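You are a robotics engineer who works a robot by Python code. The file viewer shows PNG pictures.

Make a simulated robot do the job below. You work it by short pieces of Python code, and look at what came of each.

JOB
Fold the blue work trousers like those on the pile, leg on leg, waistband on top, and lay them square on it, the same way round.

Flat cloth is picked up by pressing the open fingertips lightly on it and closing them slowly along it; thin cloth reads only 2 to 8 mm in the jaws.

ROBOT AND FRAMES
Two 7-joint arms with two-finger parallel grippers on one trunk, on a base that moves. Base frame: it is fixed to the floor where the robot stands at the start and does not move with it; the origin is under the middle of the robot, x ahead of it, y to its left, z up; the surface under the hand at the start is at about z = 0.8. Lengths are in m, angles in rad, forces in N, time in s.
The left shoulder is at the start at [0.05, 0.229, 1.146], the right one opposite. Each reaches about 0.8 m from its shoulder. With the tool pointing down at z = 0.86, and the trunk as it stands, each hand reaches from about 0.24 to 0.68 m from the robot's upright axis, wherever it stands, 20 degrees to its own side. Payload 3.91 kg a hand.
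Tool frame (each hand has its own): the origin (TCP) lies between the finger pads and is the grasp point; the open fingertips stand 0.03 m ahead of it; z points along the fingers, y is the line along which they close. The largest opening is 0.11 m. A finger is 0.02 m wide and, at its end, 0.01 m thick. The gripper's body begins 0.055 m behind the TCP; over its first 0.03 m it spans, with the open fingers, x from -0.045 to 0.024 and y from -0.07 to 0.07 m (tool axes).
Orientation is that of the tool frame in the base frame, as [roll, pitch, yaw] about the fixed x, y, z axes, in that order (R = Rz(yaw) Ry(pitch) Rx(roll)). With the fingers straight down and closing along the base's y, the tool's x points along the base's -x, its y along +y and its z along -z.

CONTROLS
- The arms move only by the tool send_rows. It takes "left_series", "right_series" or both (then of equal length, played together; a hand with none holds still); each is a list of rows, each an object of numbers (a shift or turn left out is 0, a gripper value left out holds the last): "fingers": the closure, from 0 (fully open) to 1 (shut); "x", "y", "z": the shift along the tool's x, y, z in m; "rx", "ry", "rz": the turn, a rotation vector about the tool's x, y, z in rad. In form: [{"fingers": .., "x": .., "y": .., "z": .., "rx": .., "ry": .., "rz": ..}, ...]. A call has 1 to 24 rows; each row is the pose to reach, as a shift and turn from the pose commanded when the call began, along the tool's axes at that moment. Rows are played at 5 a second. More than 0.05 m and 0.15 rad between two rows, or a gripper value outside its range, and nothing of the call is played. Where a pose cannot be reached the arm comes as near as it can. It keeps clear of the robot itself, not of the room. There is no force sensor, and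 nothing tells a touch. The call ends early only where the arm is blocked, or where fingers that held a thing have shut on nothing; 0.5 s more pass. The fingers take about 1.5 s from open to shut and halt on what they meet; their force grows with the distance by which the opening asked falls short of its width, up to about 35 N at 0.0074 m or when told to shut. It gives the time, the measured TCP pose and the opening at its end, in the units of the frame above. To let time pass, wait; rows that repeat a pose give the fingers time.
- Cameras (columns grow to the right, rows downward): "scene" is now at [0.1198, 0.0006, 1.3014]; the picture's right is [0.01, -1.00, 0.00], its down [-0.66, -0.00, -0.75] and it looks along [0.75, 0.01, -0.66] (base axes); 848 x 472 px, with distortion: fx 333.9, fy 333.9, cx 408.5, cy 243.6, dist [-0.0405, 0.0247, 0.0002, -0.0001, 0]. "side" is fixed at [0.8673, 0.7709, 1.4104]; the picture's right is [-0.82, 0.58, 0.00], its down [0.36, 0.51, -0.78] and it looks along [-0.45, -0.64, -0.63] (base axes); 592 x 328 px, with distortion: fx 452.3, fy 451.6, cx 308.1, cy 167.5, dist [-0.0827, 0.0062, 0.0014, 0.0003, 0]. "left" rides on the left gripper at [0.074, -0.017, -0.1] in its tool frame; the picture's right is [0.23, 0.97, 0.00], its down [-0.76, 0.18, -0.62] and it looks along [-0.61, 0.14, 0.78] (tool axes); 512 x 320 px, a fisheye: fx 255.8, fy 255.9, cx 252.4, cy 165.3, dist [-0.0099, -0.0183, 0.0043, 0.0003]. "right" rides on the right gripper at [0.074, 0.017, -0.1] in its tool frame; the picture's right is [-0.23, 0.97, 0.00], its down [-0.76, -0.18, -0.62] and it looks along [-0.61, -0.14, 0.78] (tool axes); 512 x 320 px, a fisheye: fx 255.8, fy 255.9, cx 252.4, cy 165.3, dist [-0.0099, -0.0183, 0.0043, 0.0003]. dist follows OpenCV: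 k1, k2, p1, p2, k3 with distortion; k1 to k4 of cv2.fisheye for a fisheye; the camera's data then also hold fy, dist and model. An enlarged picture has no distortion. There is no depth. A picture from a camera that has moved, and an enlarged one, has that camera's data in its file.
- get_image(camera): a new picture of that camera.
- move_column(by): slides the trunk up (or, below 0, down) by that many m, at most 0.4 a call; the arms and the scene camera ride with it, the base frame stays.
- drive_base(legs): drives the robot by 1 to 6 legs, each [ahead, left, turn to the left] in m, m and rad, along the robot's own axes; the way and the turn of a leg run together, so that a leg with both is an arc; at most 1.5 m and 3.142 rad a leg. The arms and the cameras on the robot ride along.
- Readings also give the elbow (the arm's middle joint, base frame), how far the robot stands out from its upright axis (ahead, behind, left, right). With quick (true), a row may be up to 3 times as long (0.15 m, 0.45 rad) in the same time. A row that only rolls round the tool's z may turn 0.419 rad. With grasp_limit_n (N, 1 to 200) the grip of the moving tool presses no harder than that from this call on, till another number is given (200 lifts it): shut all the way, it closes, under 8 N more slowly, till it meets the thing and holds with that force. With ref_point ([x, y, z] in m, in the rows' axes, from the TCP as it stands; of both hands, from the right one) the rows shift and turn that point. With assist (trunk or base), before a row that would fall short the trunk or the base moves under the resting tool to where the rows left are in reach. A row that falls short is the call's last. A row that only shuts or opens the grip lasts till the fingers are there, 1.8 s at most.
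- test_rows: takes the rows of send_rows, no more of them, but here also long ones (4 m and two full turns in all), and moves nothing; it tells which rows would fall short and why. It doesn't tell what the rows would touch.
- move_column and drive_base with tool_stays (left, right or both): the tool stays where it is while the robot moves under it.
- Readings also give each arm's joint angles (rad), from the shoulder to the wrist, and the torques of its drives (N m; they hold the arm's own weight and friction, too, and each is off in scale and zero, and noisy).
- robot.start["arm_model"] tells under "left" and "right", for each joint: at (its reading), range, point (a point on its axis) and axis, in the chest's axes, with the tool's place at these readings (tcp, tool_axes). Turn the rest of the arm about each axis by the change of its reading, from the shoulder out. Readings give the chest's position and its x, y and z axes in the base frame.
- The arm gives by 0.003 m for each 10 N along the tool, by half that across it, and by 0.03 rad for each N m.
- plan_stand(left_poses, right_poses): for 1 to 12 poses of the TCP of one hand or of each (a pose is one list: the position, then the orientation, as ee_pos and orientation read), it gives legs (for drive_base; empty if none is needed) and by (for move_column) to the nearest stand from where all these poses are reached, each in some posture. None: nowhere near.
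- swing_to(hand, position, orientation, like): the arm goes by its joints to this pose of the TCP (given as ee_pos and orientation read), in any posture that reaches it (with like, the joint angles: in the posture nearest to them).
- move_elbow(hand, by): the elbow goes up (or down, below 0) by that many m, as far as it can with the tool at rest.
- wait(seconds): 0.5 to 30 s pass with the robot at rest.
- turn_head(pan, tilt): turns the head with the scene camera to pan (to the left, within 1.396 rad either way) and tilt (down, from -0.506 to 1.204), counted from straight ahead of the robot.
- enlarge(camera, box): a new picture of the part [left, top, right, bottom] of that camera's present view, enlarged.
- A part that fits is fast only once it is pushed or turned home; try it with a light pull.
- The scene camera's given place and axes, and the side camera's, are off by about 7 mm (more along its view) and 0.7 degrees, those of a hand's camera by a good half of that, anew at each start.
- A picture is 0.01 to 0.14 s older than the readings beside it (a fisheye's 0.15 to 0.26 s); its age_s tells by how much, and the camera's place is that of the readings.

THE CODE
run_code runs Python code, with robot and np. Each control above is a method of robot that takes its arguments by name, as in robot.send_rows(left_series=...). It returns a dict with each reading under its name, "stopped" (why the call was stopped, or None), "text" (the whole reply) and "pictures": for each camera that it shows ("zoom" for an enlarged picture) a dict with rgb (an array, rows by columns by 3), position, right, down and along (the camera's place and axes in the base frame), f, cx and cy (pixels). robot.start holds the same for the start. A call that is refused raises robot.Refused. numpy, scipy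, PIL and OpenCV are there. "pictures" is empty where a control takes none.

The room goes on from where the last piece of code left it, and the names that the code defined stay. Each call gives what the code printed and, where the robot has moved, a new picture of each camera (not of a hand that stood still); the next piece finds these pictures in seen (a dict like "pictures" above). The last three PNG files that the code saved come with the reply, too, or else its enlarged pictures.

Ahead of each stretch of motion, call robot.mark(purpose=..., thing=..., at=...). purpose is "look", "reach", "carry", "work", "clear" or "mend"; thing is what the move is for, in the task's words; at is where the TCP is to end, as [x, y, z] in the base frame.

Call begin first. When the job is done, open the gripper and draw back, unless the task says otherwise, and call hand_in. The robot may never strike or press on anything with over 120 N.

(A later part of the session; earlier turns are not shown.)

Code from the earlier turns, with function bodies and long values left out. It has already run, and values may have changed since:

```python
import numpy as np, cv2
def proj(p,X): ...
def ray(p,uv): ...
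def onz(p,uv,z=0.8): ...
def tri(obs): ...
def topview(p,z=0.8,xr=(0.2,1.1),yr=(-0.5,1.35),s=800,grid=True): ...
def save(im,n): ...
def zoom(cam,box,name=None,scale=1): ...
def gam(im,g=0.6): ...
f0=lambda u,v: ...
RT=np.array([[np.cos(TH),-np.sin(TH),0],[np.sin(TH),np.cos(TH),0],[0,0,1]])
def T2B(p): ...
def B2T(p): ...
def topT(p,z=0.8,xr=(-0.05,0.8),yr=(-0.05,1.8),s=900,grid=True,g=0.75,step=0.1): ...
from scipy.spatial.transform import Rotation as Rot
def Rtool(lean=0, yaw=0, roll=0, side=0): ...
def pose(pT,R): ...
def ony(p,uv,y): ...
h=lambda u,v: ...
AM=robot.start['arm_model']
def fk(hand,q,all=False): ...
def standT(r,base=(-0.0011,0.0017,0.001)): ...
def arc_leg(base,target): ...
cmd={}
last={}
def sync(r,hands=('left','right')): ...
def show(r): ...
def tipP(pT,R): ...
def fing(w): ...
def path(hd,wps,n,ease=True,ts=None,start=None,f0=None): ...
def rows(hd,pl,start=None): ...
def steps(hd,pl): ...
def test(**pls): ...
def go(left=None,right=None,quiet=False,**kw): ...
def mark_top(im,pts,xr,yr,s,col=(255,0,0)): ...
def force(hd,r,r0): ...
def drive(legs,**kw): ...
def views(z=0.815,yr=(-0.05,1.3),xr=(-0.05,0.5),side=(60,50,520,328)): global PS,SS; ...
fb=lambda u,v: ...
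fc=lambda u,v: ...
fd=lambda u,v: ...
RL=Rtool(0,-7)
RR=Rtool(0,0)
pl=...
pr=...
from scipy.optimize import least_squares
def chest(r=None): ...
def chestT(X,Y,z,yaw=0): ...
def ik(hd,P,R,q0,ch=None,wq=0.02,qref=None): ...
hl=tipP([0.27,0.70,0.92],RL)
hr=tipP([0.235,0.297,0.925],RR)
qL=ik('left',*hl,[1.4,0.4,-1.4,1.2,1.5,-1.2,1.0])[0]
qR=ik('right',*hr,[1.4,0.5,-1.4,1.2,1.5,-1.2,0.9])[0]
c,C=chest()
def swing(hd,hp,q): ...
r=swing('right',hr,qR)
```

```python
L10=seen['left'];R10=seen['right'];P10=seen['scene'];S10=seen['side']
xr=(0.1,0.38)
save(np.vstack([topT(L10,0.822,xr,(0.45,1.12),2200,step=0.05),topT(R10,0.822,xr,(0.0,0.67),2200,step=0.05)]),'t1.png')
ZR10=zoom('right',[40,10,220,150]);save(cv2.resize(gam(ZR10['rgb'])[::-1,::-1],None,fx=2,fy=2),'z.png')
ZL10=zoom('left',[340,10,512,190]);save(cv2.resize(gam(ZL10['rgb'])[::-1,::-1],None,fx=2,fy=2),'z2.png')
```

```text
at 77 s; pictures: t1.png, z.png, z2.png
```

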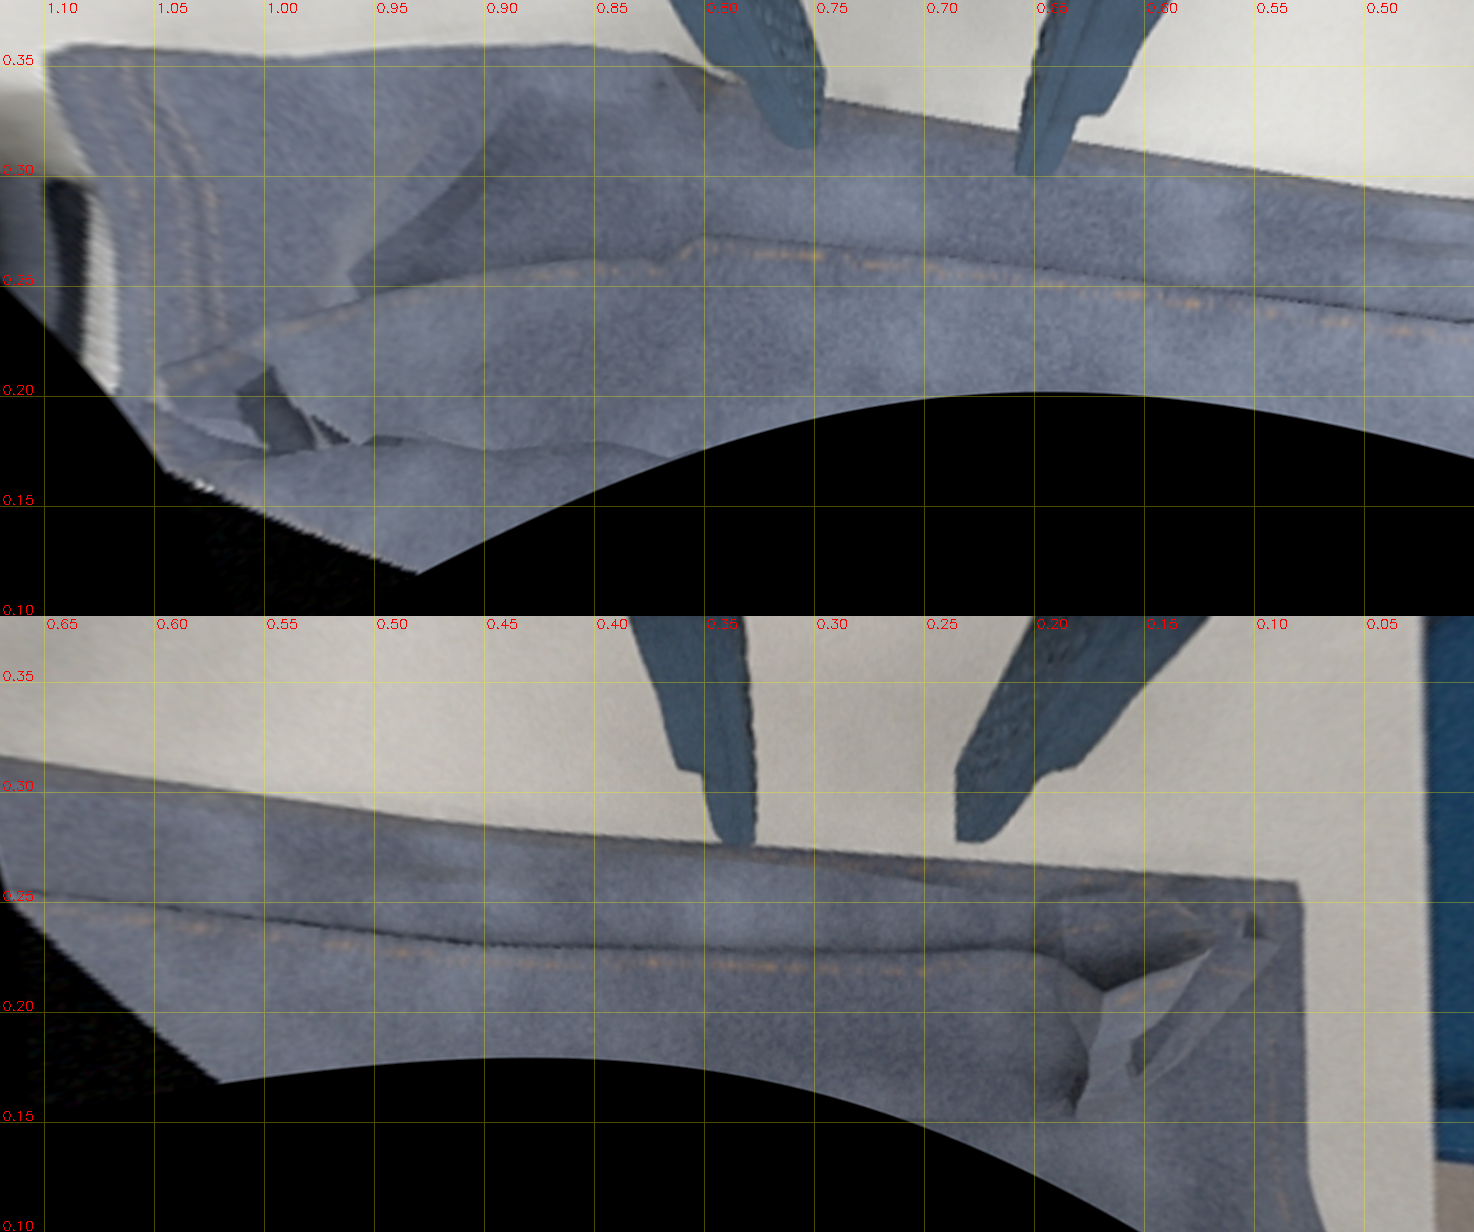

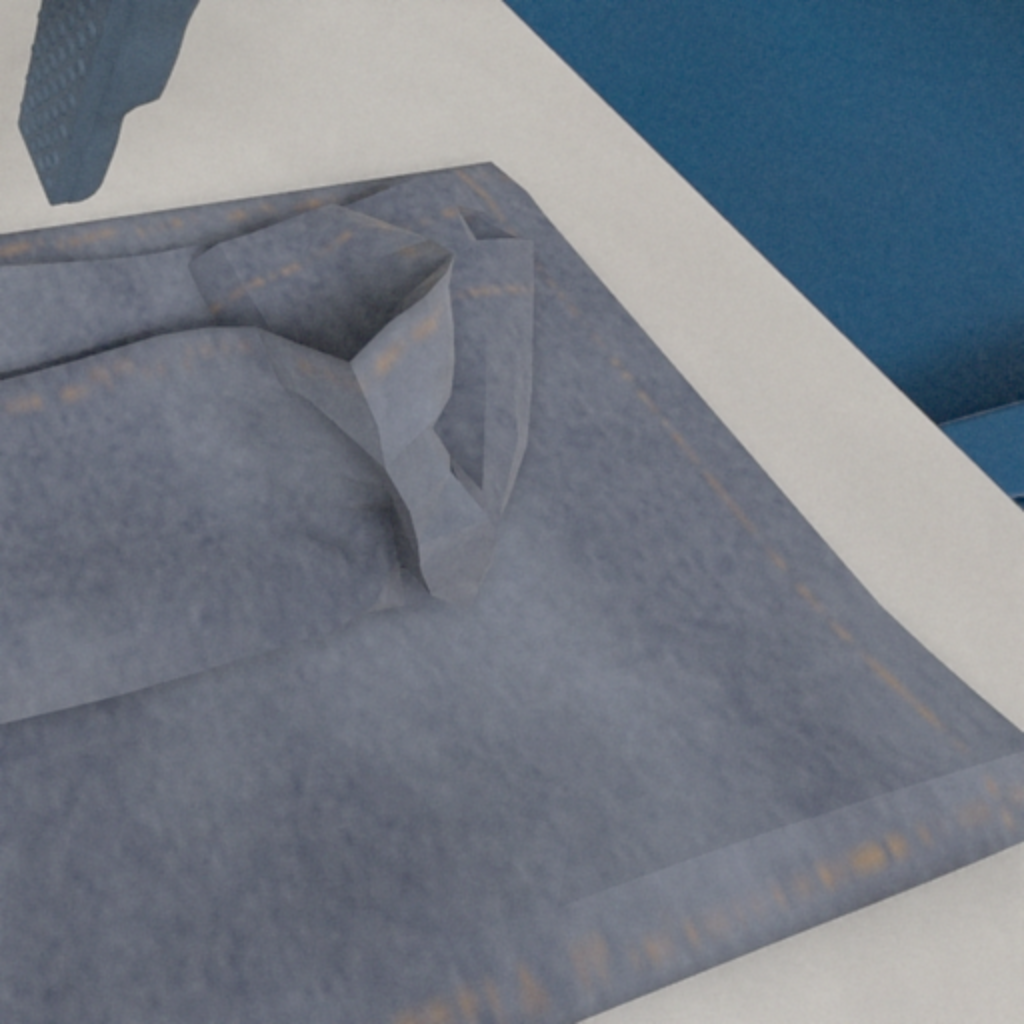

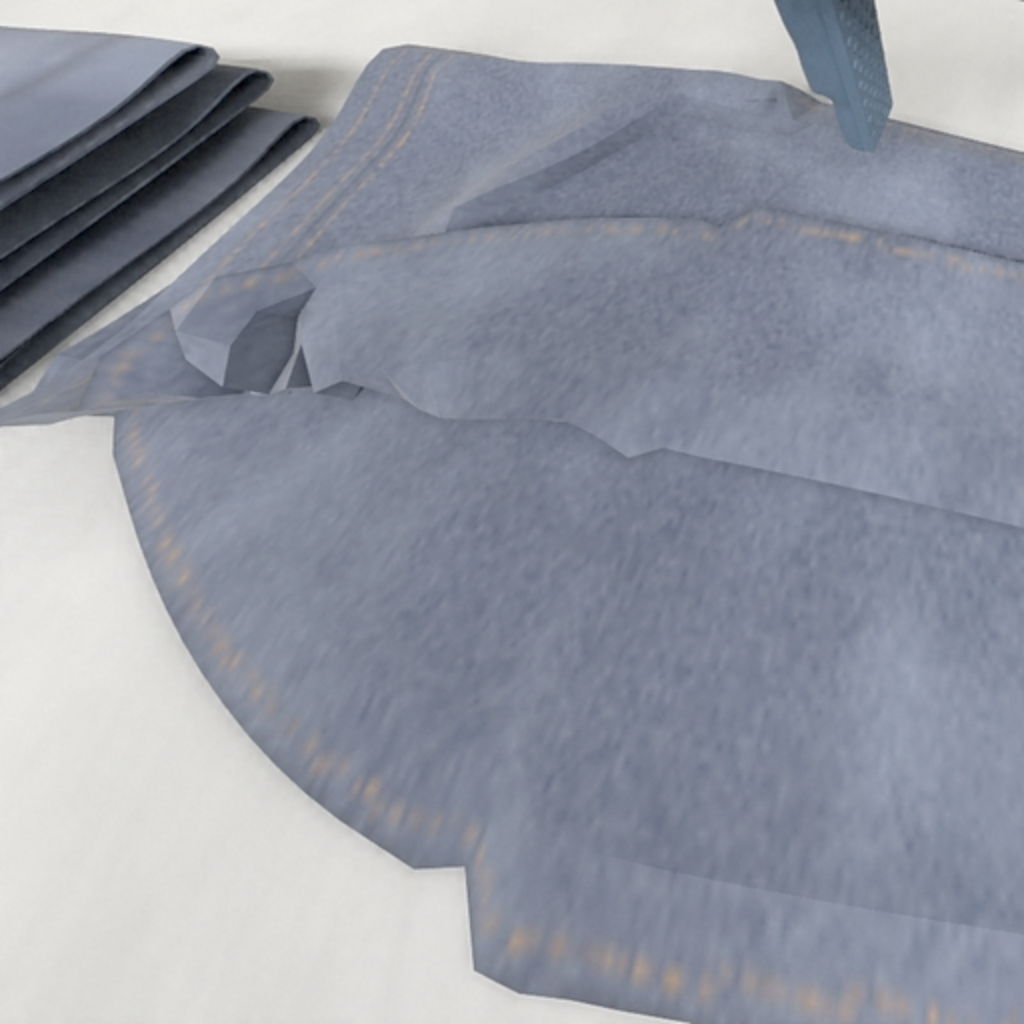

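```python
RL=Rtool(0,-2)
pl=path('left',[(*tipP([0.285,0.765,0.865],RL),0),(*tipP([0.287,0.77,0.817],RL),0)],10)
pr=path('right',[(*tipP([0.243,0.297,0.865],RR),0),(*tipP([0.243,0.297,0.819],RR),0)],10)
t=test(left=pl,right=pr)
assert 'every row' in t['text']
r=go(pl,pr)
a=zoom('side',[110,100,230,200]);b=zoom('side',[230,228,360,328])
save(cv2.resize(np.vstack([gam(a['rgb']),gam(b['rgb'])]),None,fx=2,fy=2,interpolation=cv2.INTER_CUBIC),'z.png')
```

```text
{'left': (np.float64(0.0173), 0.018), 'right': (np.float64(0.0138), 0.0)}
every row is in reach
t 79.6 stopped None base T [-0.29   0.584] 0.62 chest z 1.1665
  left tcp [0.286  0.7706 0.8467] tip [0.286  0.7707 0.8167] w 0.11 elbow [0.037 0.931 1.093] q [1.309, 0.44, -1.534, 1.077, 1.395, -1.395, 0.609] tau [15.04, 0.35, 5.12, 1.22, 0.02, 0.0, 0.05]
  right tcp [0.243  0.2973 0.8492] tip [0.243  0.2973 0.8192] w 0.1098 elbow [-0.014  0.152  1.097] q [1.258, 0.789, -1.484, 1.354, 1.386, -1.389, 0.576] tau [13.59, 1.37, 6.16, 0.45, -0.02, 0.05, -0.04]
  err left [-1.   0.6 -0.3] rot [-0.002  0.    -0.001]
  err right [0.  0.3 0.2] rot [-0.002  0.    -0.001]
at 80 s; pictures: scene, right, left, side, z.png
```

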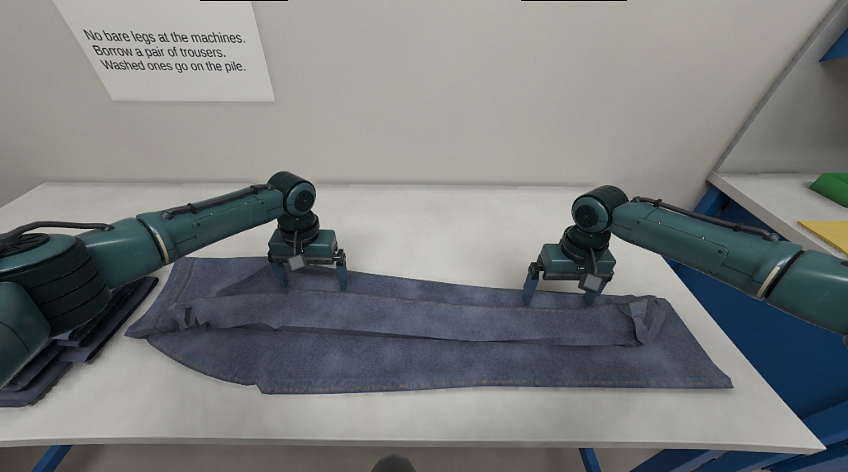

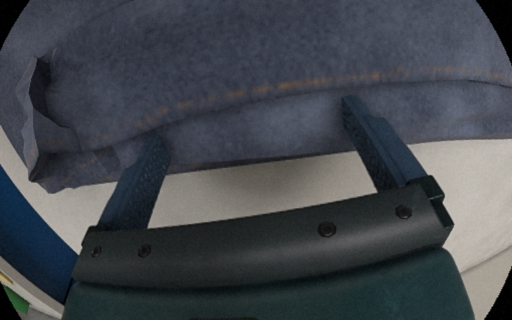

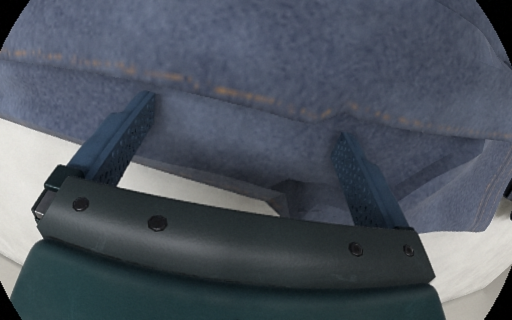

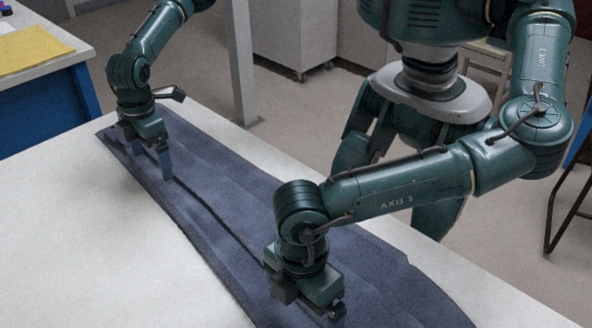

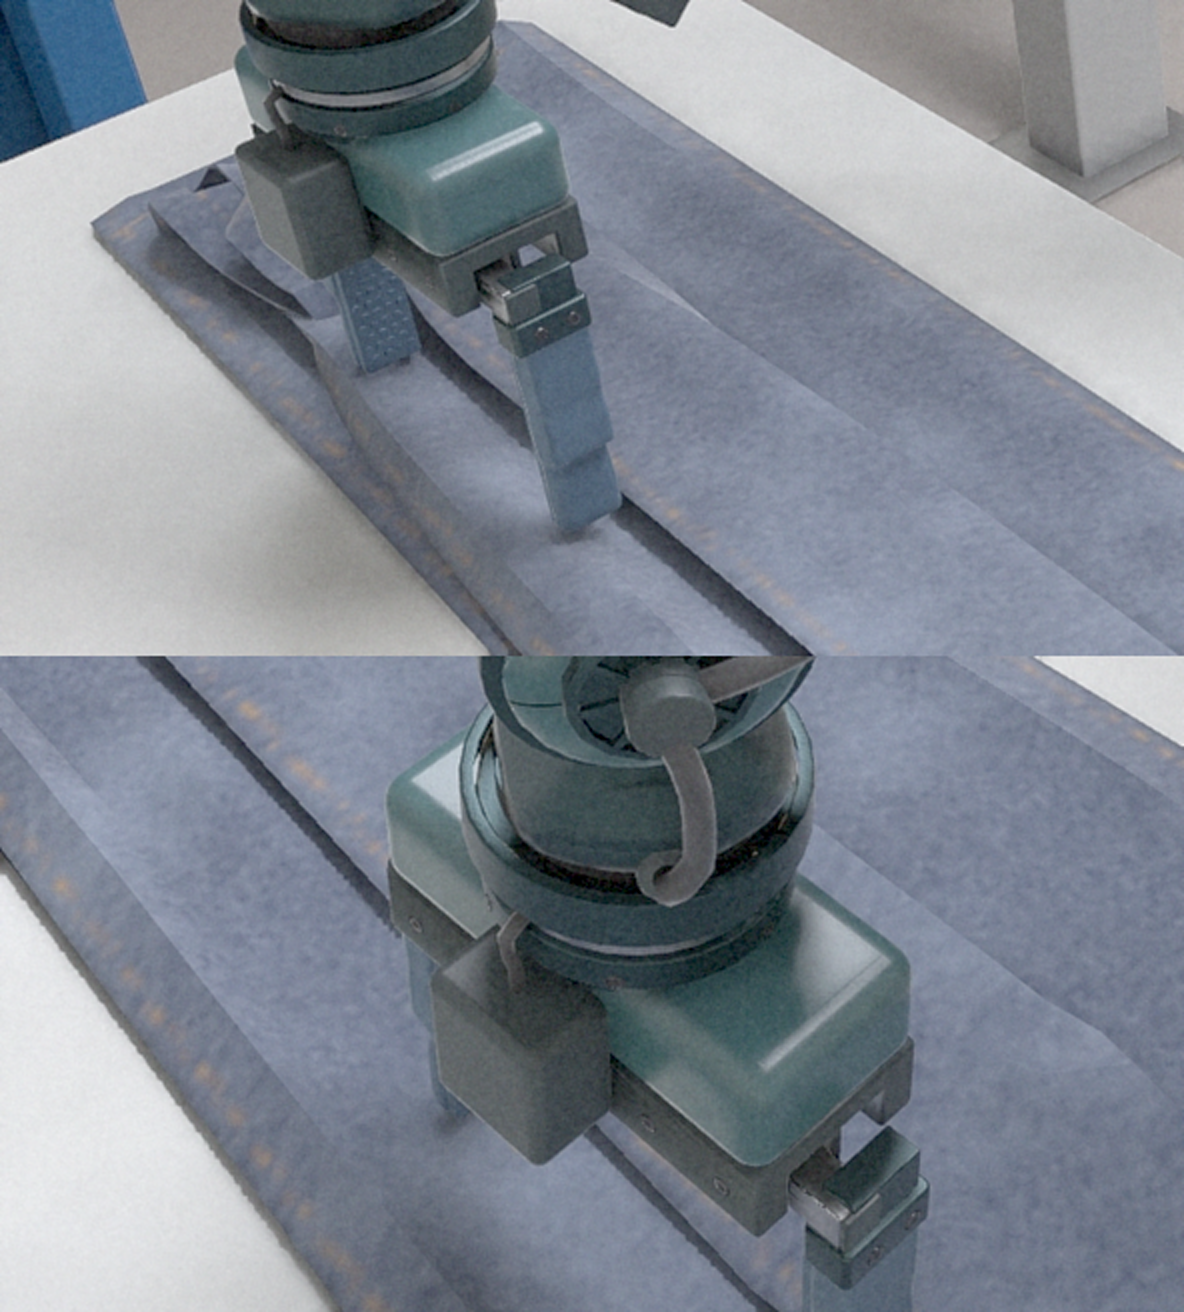

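```python
robot.mark(purpose="mend",thing="strip of the upper leg that fell back on itself",at=list(map(float,T2B([0.10,0.77,0.86]))))
pl=path('left',[(*tipP([0.195,0.77,0.817],RL),0)],8)
pr=path('right',[(*tipP([0.168,0.294,0.819],RR),0)],8)
r=go(pl,pr)
views()
```

```text
t 82.0 stopped None base T [-0.29   0.584] 0.62 chest z 1.1661
  left tcp [0.1945 0.7701 0.847 ] tip [0.1945 0.7701 0.817 ] w 0.11 elbow [0.002 0.994 1.092] q [1.276, 0.672, -1.562, 1.588, 1.335, -1.403, 0.895] tau [12.81, -0.12, 5.64, 1.15, 0.11, 0.0, -0.01]
  right tcp [0.1682 0.2938 0.8492] tip [0.1682 0.2938 0.8192] w 0.1098 elbow [-0.06   0.109  1.105] q [1.232, 0.995, -1.524, 1.716, 1.353, -1.363, 0.745] tau [11.53, 1.42, 6.05, 1.28, 0.12, 0.0, 0.05]
  err left [-0.5  0.1  0. ] rot [-0.002  0.    -0.001]
  err right [ 0.2 -0.2  0.2] rot [-0.002  0.    -0.001]
at 82 s; pictures: scene, right, left, side, t1.png, z.png
```

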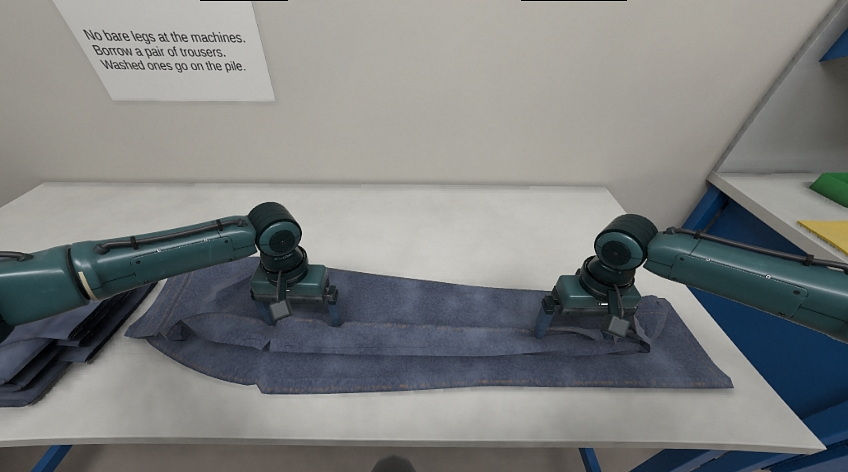

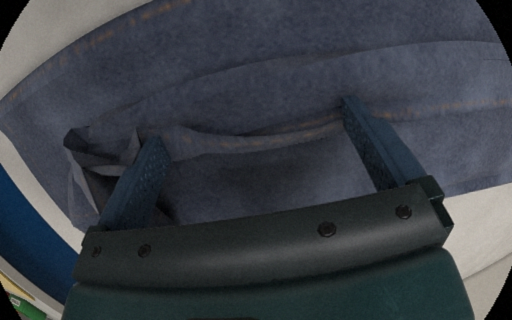

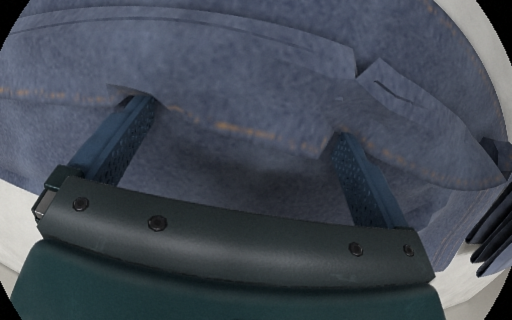

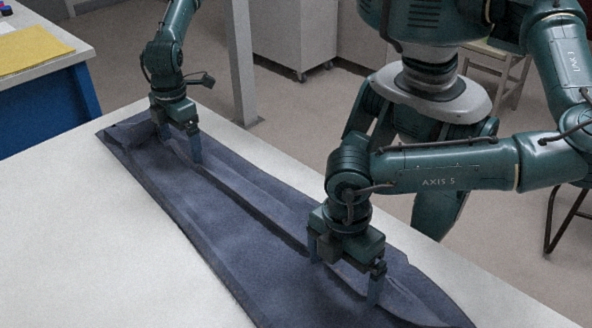

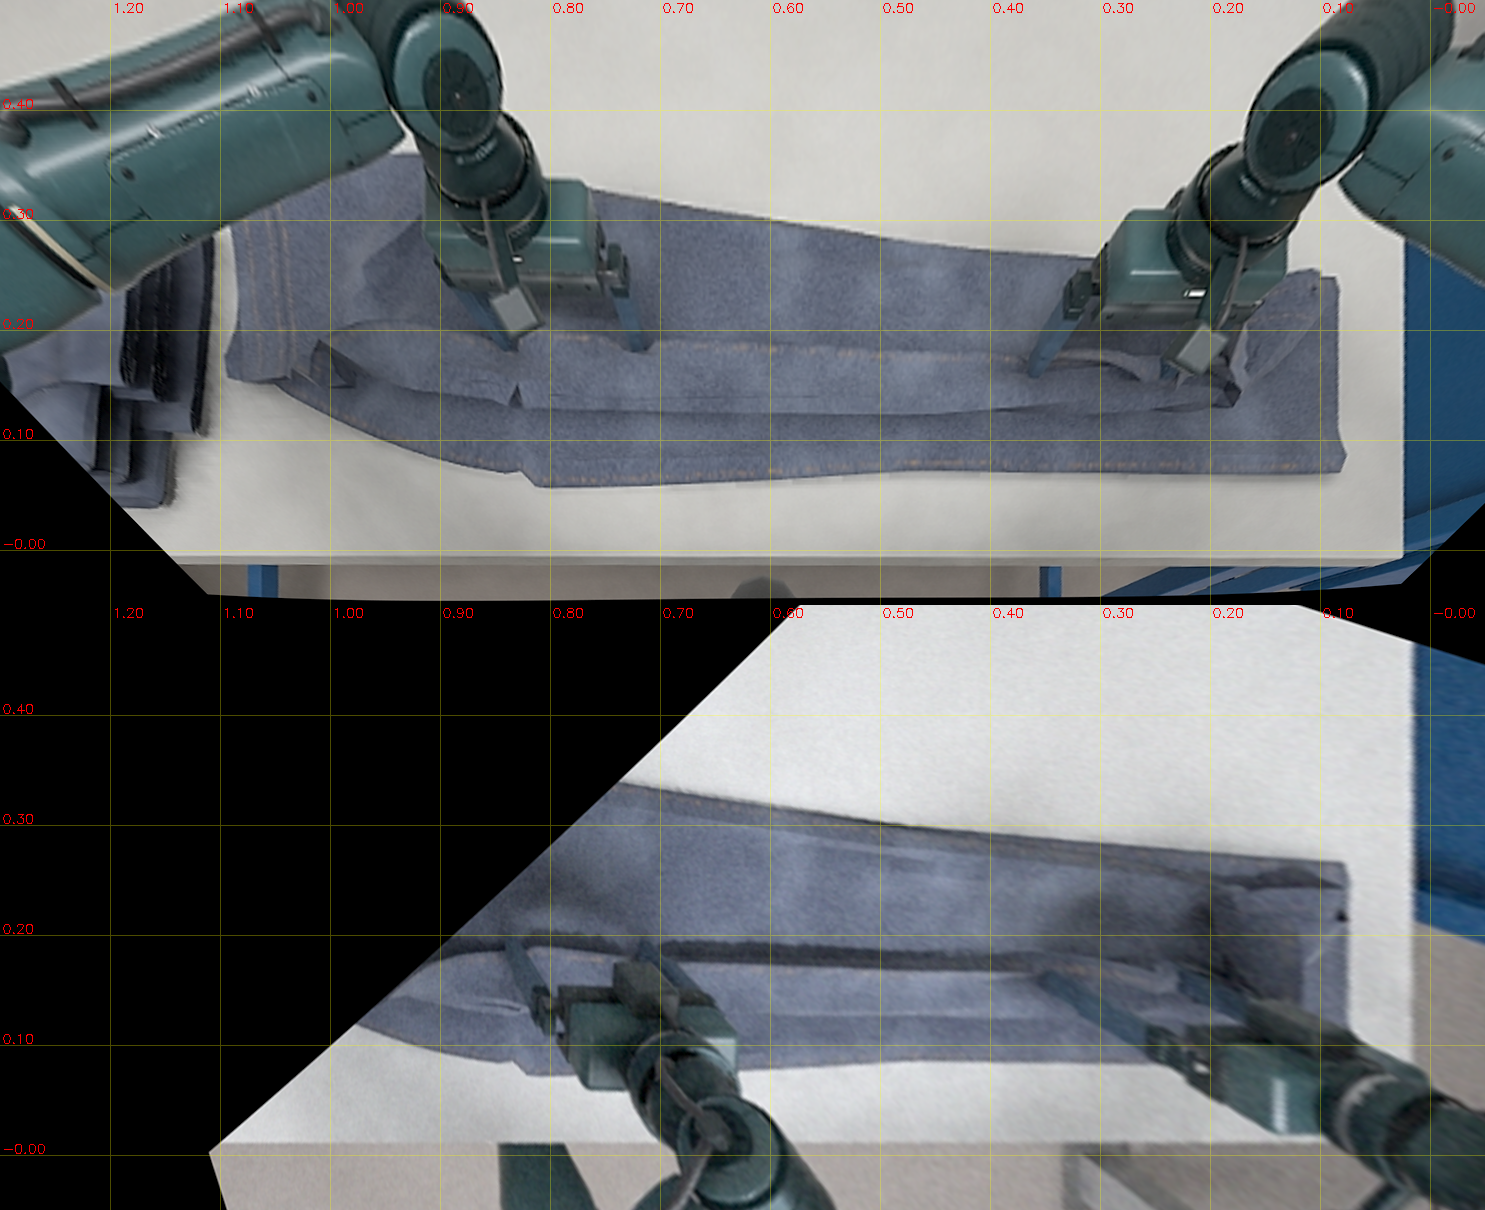

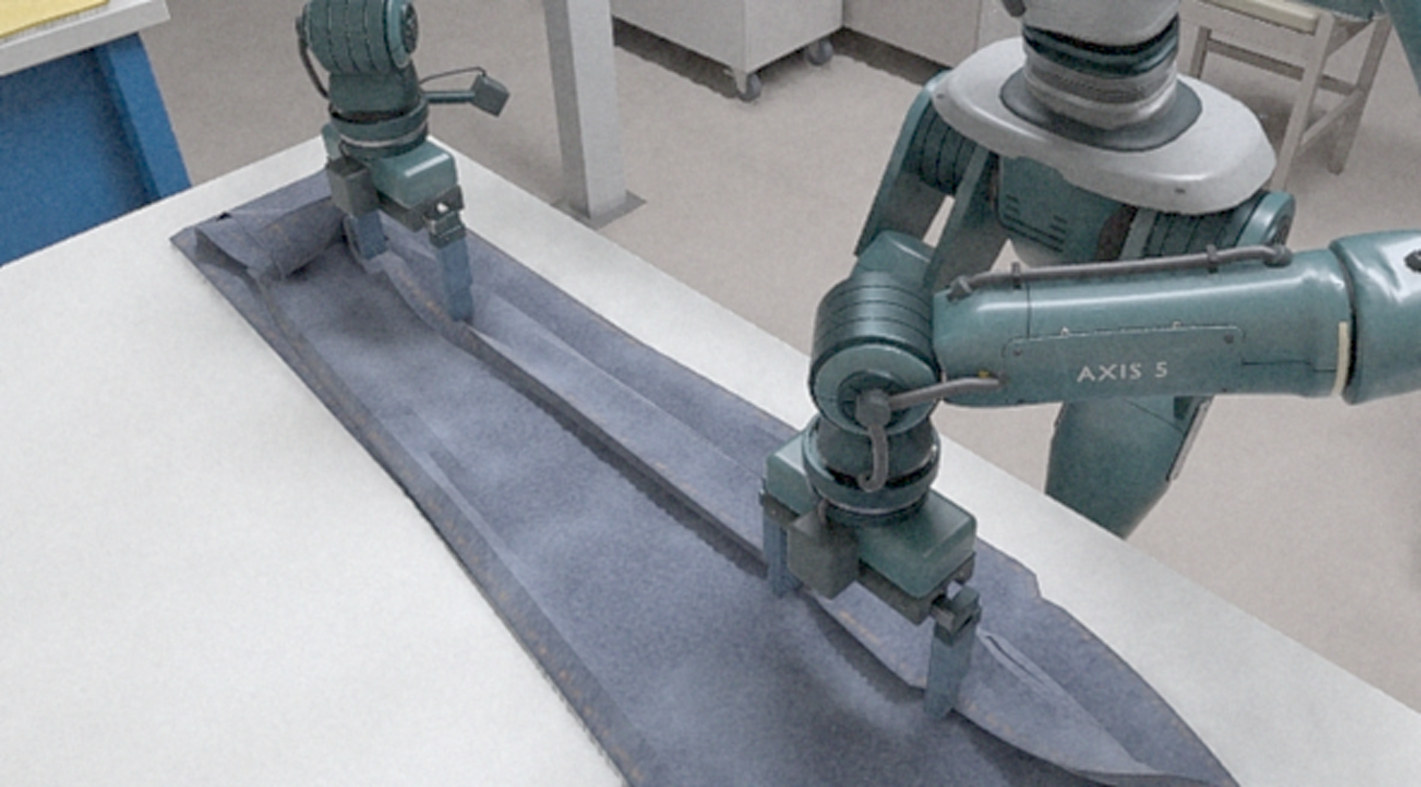

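```python
pl=path('left',[(*tipP([0.125,0.77,0.821],RL),0)],7)
pr=path('right',[(*tipP([0.108,0.29,0.820],RR),0)],7)
r=go(pl,pr)
views()
```

```text
t 83.8 stopped None base T [-0.29   0.584] 0.62 chest z 1.1661
  left tcp [0.1252 0.7701 0.8509] tip [0.1252 0.7702 0.8209] w 0.11 elbow [-0.025  1.025  1.091] q [1.239, 0.803, -1.567, 1.892, 1.274, -1.424, 1.072] tau [10.8, 0.24, 5.52, 1.32, 0.14, -0.01, -0.04]
  right tcp [0.108  0.2903 0.8501] tip [0.108  0.2904 0.8201] w 0.1098 elbow [-0.099  0.084  1.111] q [1.183, 1.143, -1.527, 1.958, 1.302, -1.346, 0.848] tau [9.46, 2.22, 6.57, 1.75, -0.07, 0.0, 0.1]
  err left [ 0.2  0.1 -0.1] rot [-0.002  0.    -0.003]
  err right [0.  0.3 0.1] rot [-0.002  0.    -0.001]
at 84 s; pictures: scene, right, left, side, t1.png, z.png
```

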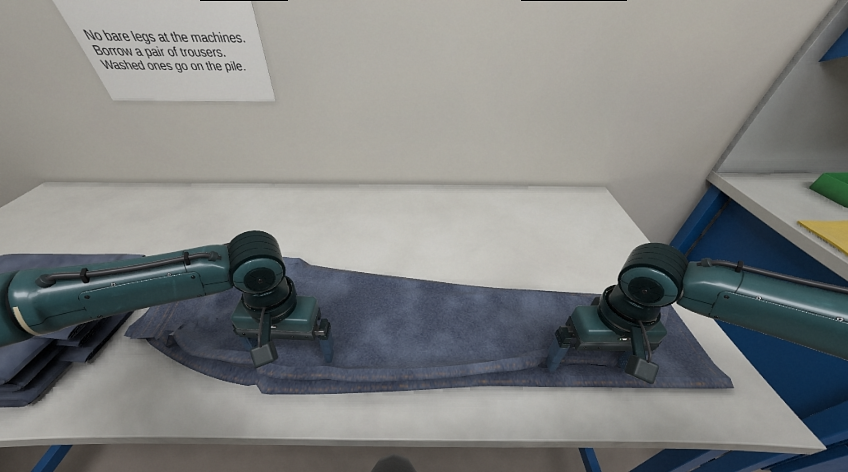

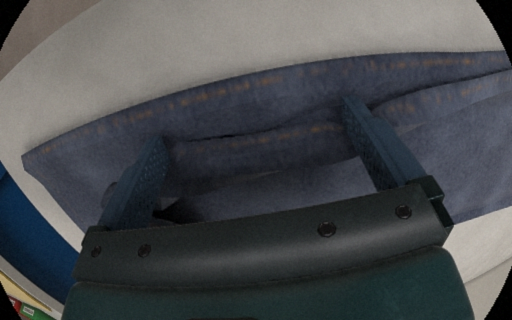

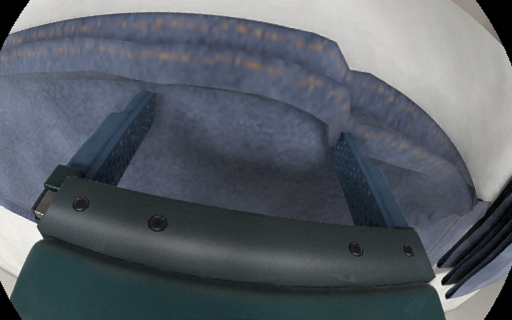

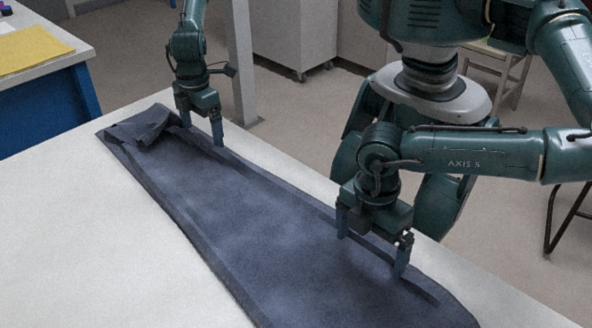

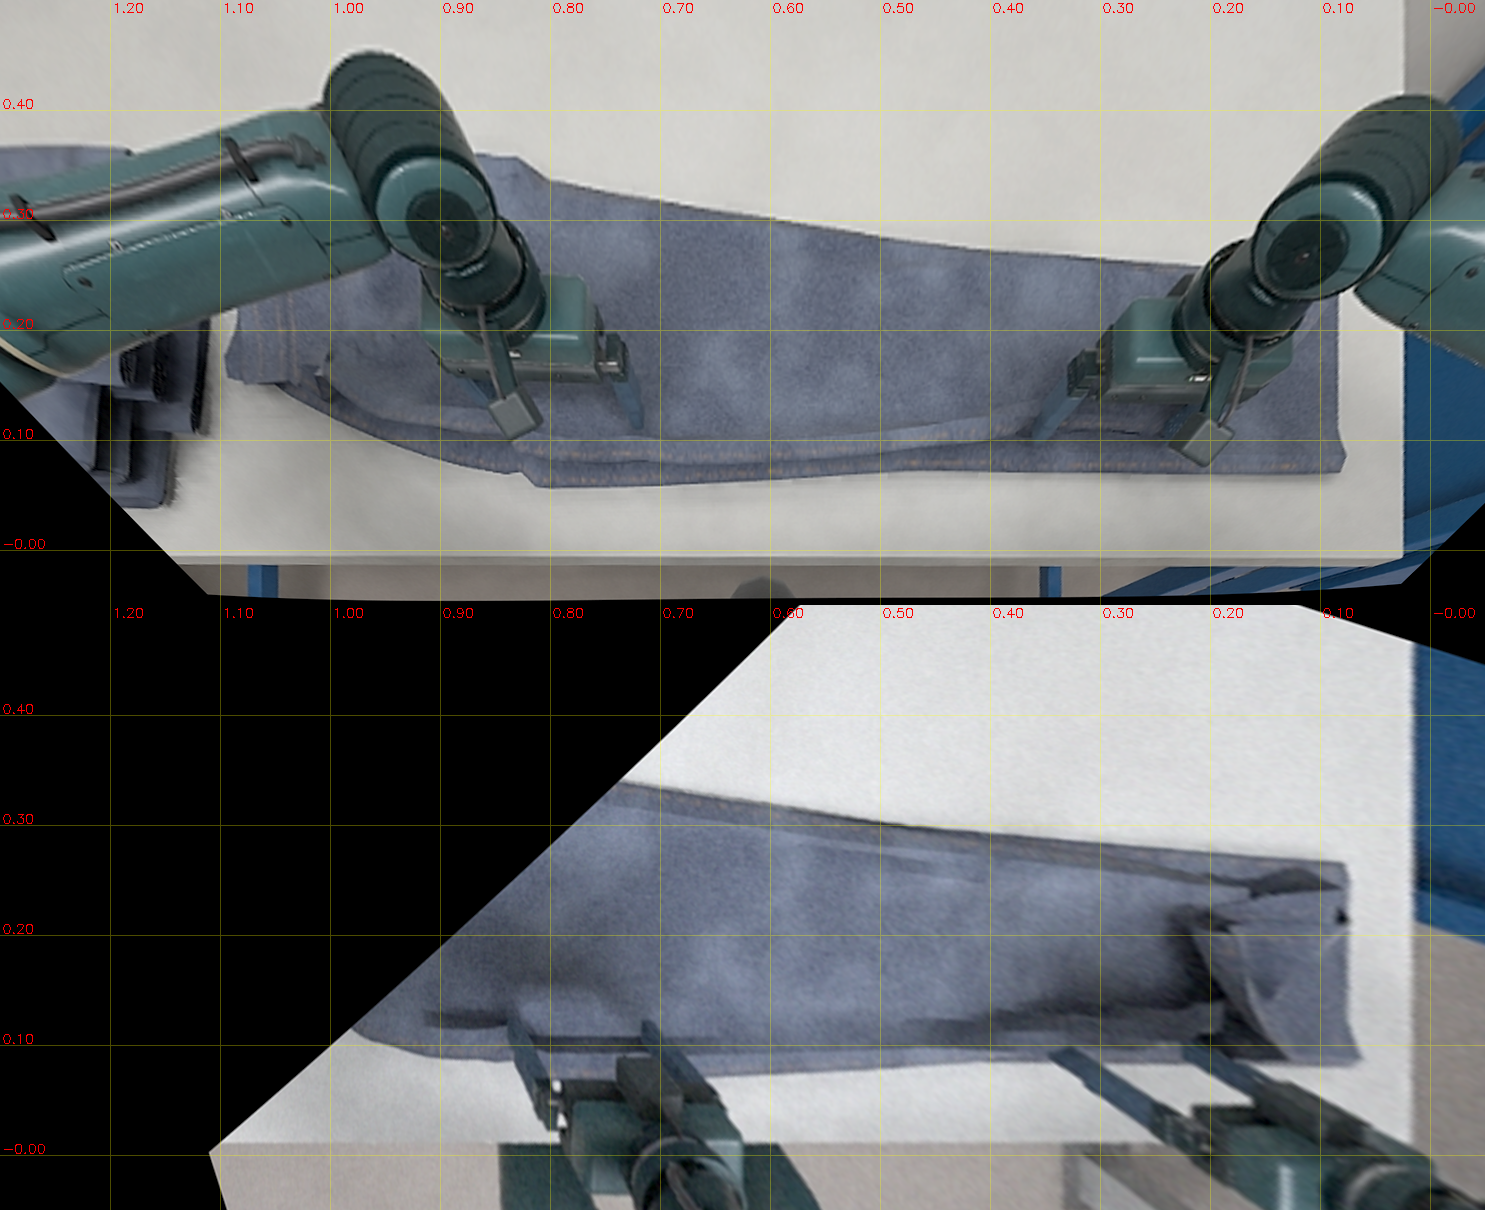

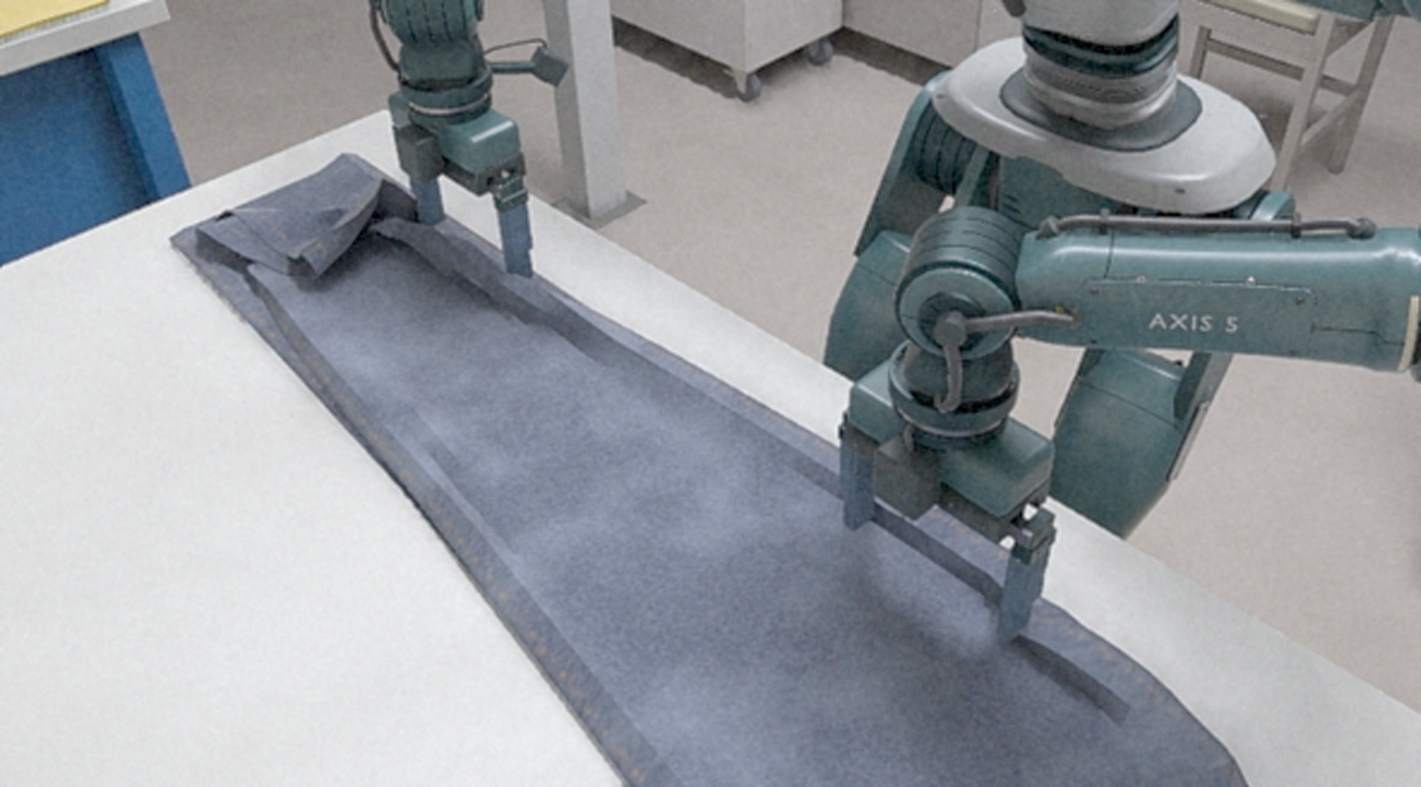

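```python
pl=path('left',[(*tipP([0.095,0.77,0.825],RL),0),(*tipP([0.075,0.775,0.845],RL),0),(*tipP([0.07,0.80,0.93],RL),0)],10)
pr=path('right',[(*tipP([0.09,0.288,0.824],RR),0),(*tipP([0.082,0.285,0.85],RR),0),(*tipP([0.14,0.28,0.92],RR),0.3)],10)
r=go(pl,pr)
views()
```

```text
t 86.6 stopped None base T [-0.29   0.584] 0.62 chest z 1.1652
  left tcp [0.0701 0.8003 0.9604] tip [0.0701 0.8004 0.9304] w 0.11 elbow [-0.063  1.069  1.139] q [1.41, 1.014, -1.443, 2.203, 1.497, -1.614, 1.14] tau [9.6, 0.23, 5.27, 0.32, 0.12, -0.08, 0.04]
  right tcp [0.1405 0.2808 0.9498] tip [0.1403 0.2806 0.9198] w 0.0773 elbow [-0.087  0.086  1.141] q [1.388, 1.131, -1.429, 1.904, 1.491, -1.58, 0.771] tau [10.68, 1.03, 7.03, 1.28, -0.01, 0.09, 0.02]
  err left [0.1 0.3 0.4] rot [-0.002  0.    -0.001]
  err right [ 0.5  0.8 -0.2] rot [ 0.004  0.005 -0.003]
at 87 s; pictures: scene, right, left, side, t1.png, z.png
```

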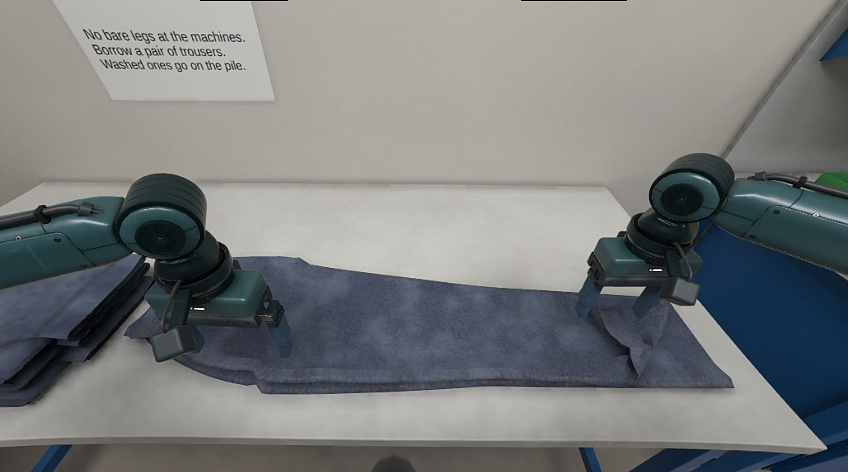

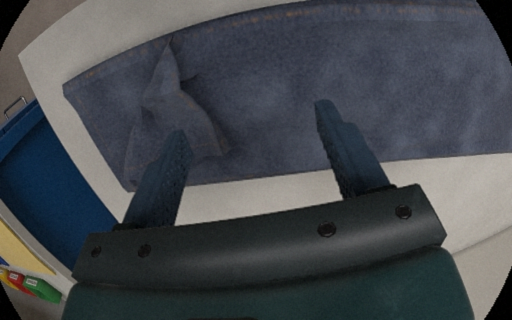

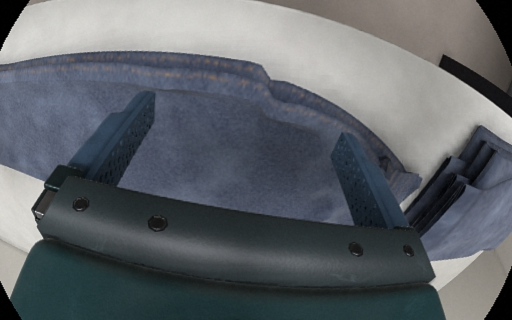

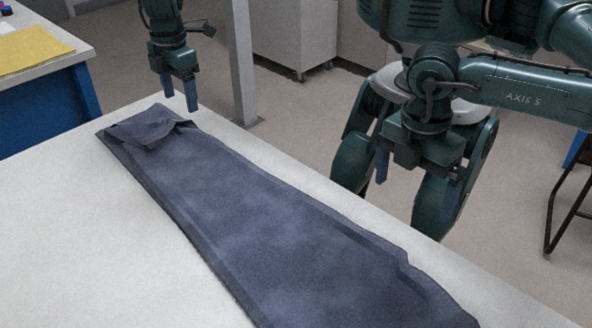

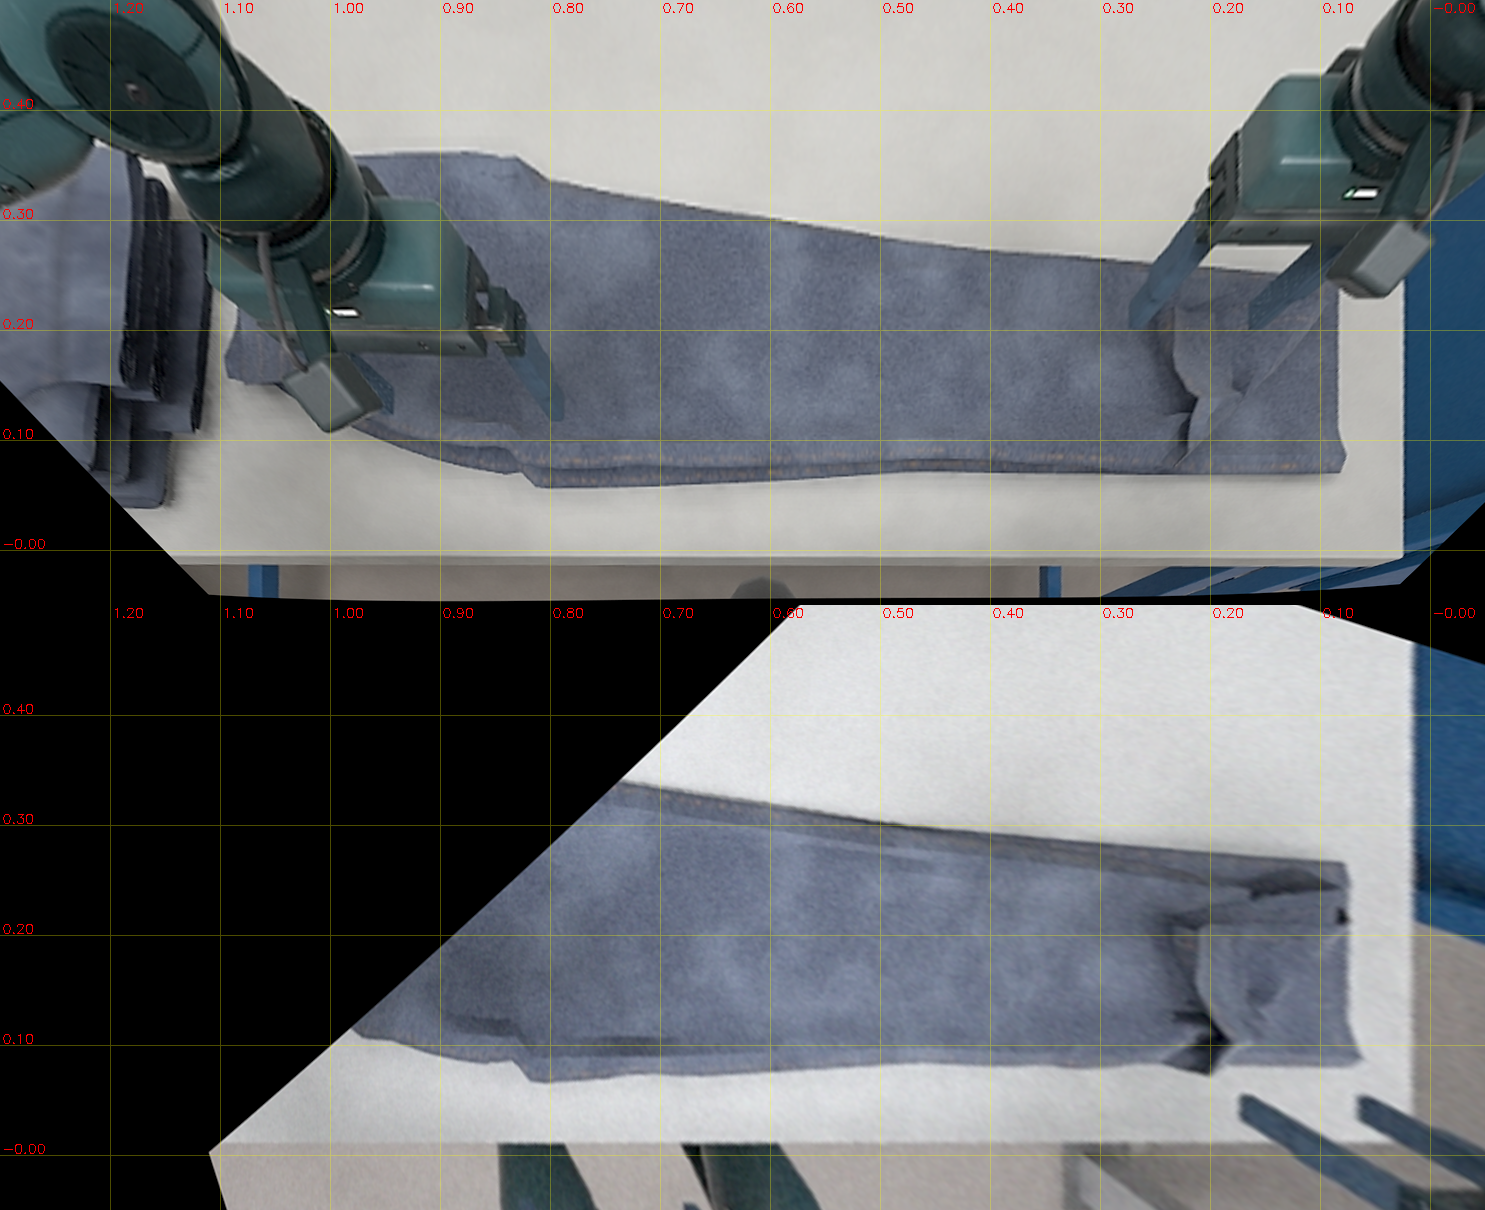

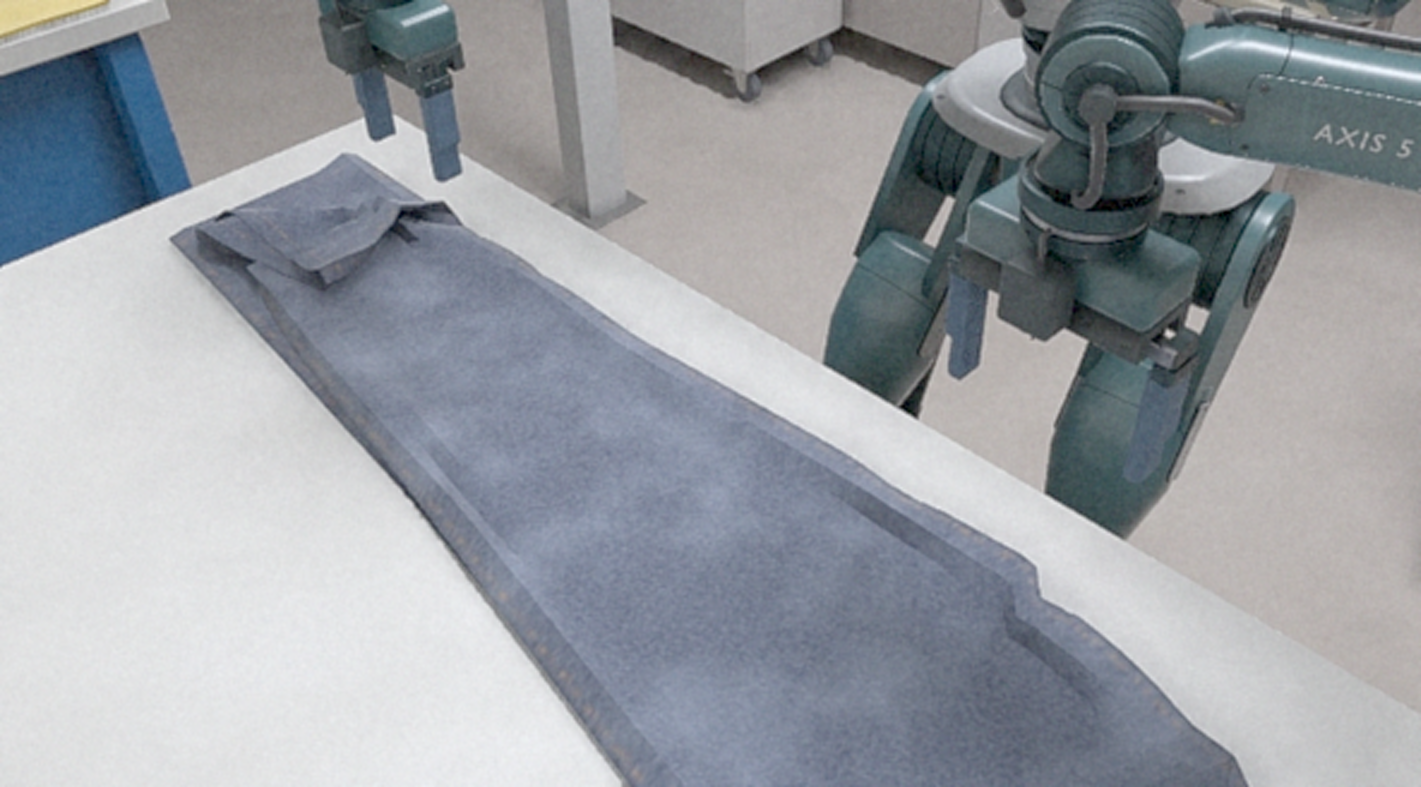

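```python
R11=seen['right'];L11=seen['left'];P11=PS;S11=SS
Zr11=zoom('right',[90,20,270,200]);Zs11=zoom('side',[90,95,210,170]);Zl11=zoom('left',[300,80,470,250])
save(cv2.resize(np.hstack([gam(Zr11['rgb'])[::-1,::-1],gam(Zl11['rgb'])[::-1,::-1]]),None,fx=1.7,fy=1.7,interpolation=cv2.INTER_CUBIC),'z.png')
save(cv2.resize(gam(Zs11['rgb']),None,fx=2.4,fy=2.4,interpolation=cv2.INTER_CUBIC),'z2.png')
xr=(0.03,0.31);yr=(0.03,0.36)
save(np.hstack([topT(Zr11,0.822,xr,yr,2400,step=0.05),topT(Zs11,0.822,xr,yr,2400,step=0.05)]),'t1.png')
```

```text
at 87 s; pictures: z.png, z2.png, t1.png
```

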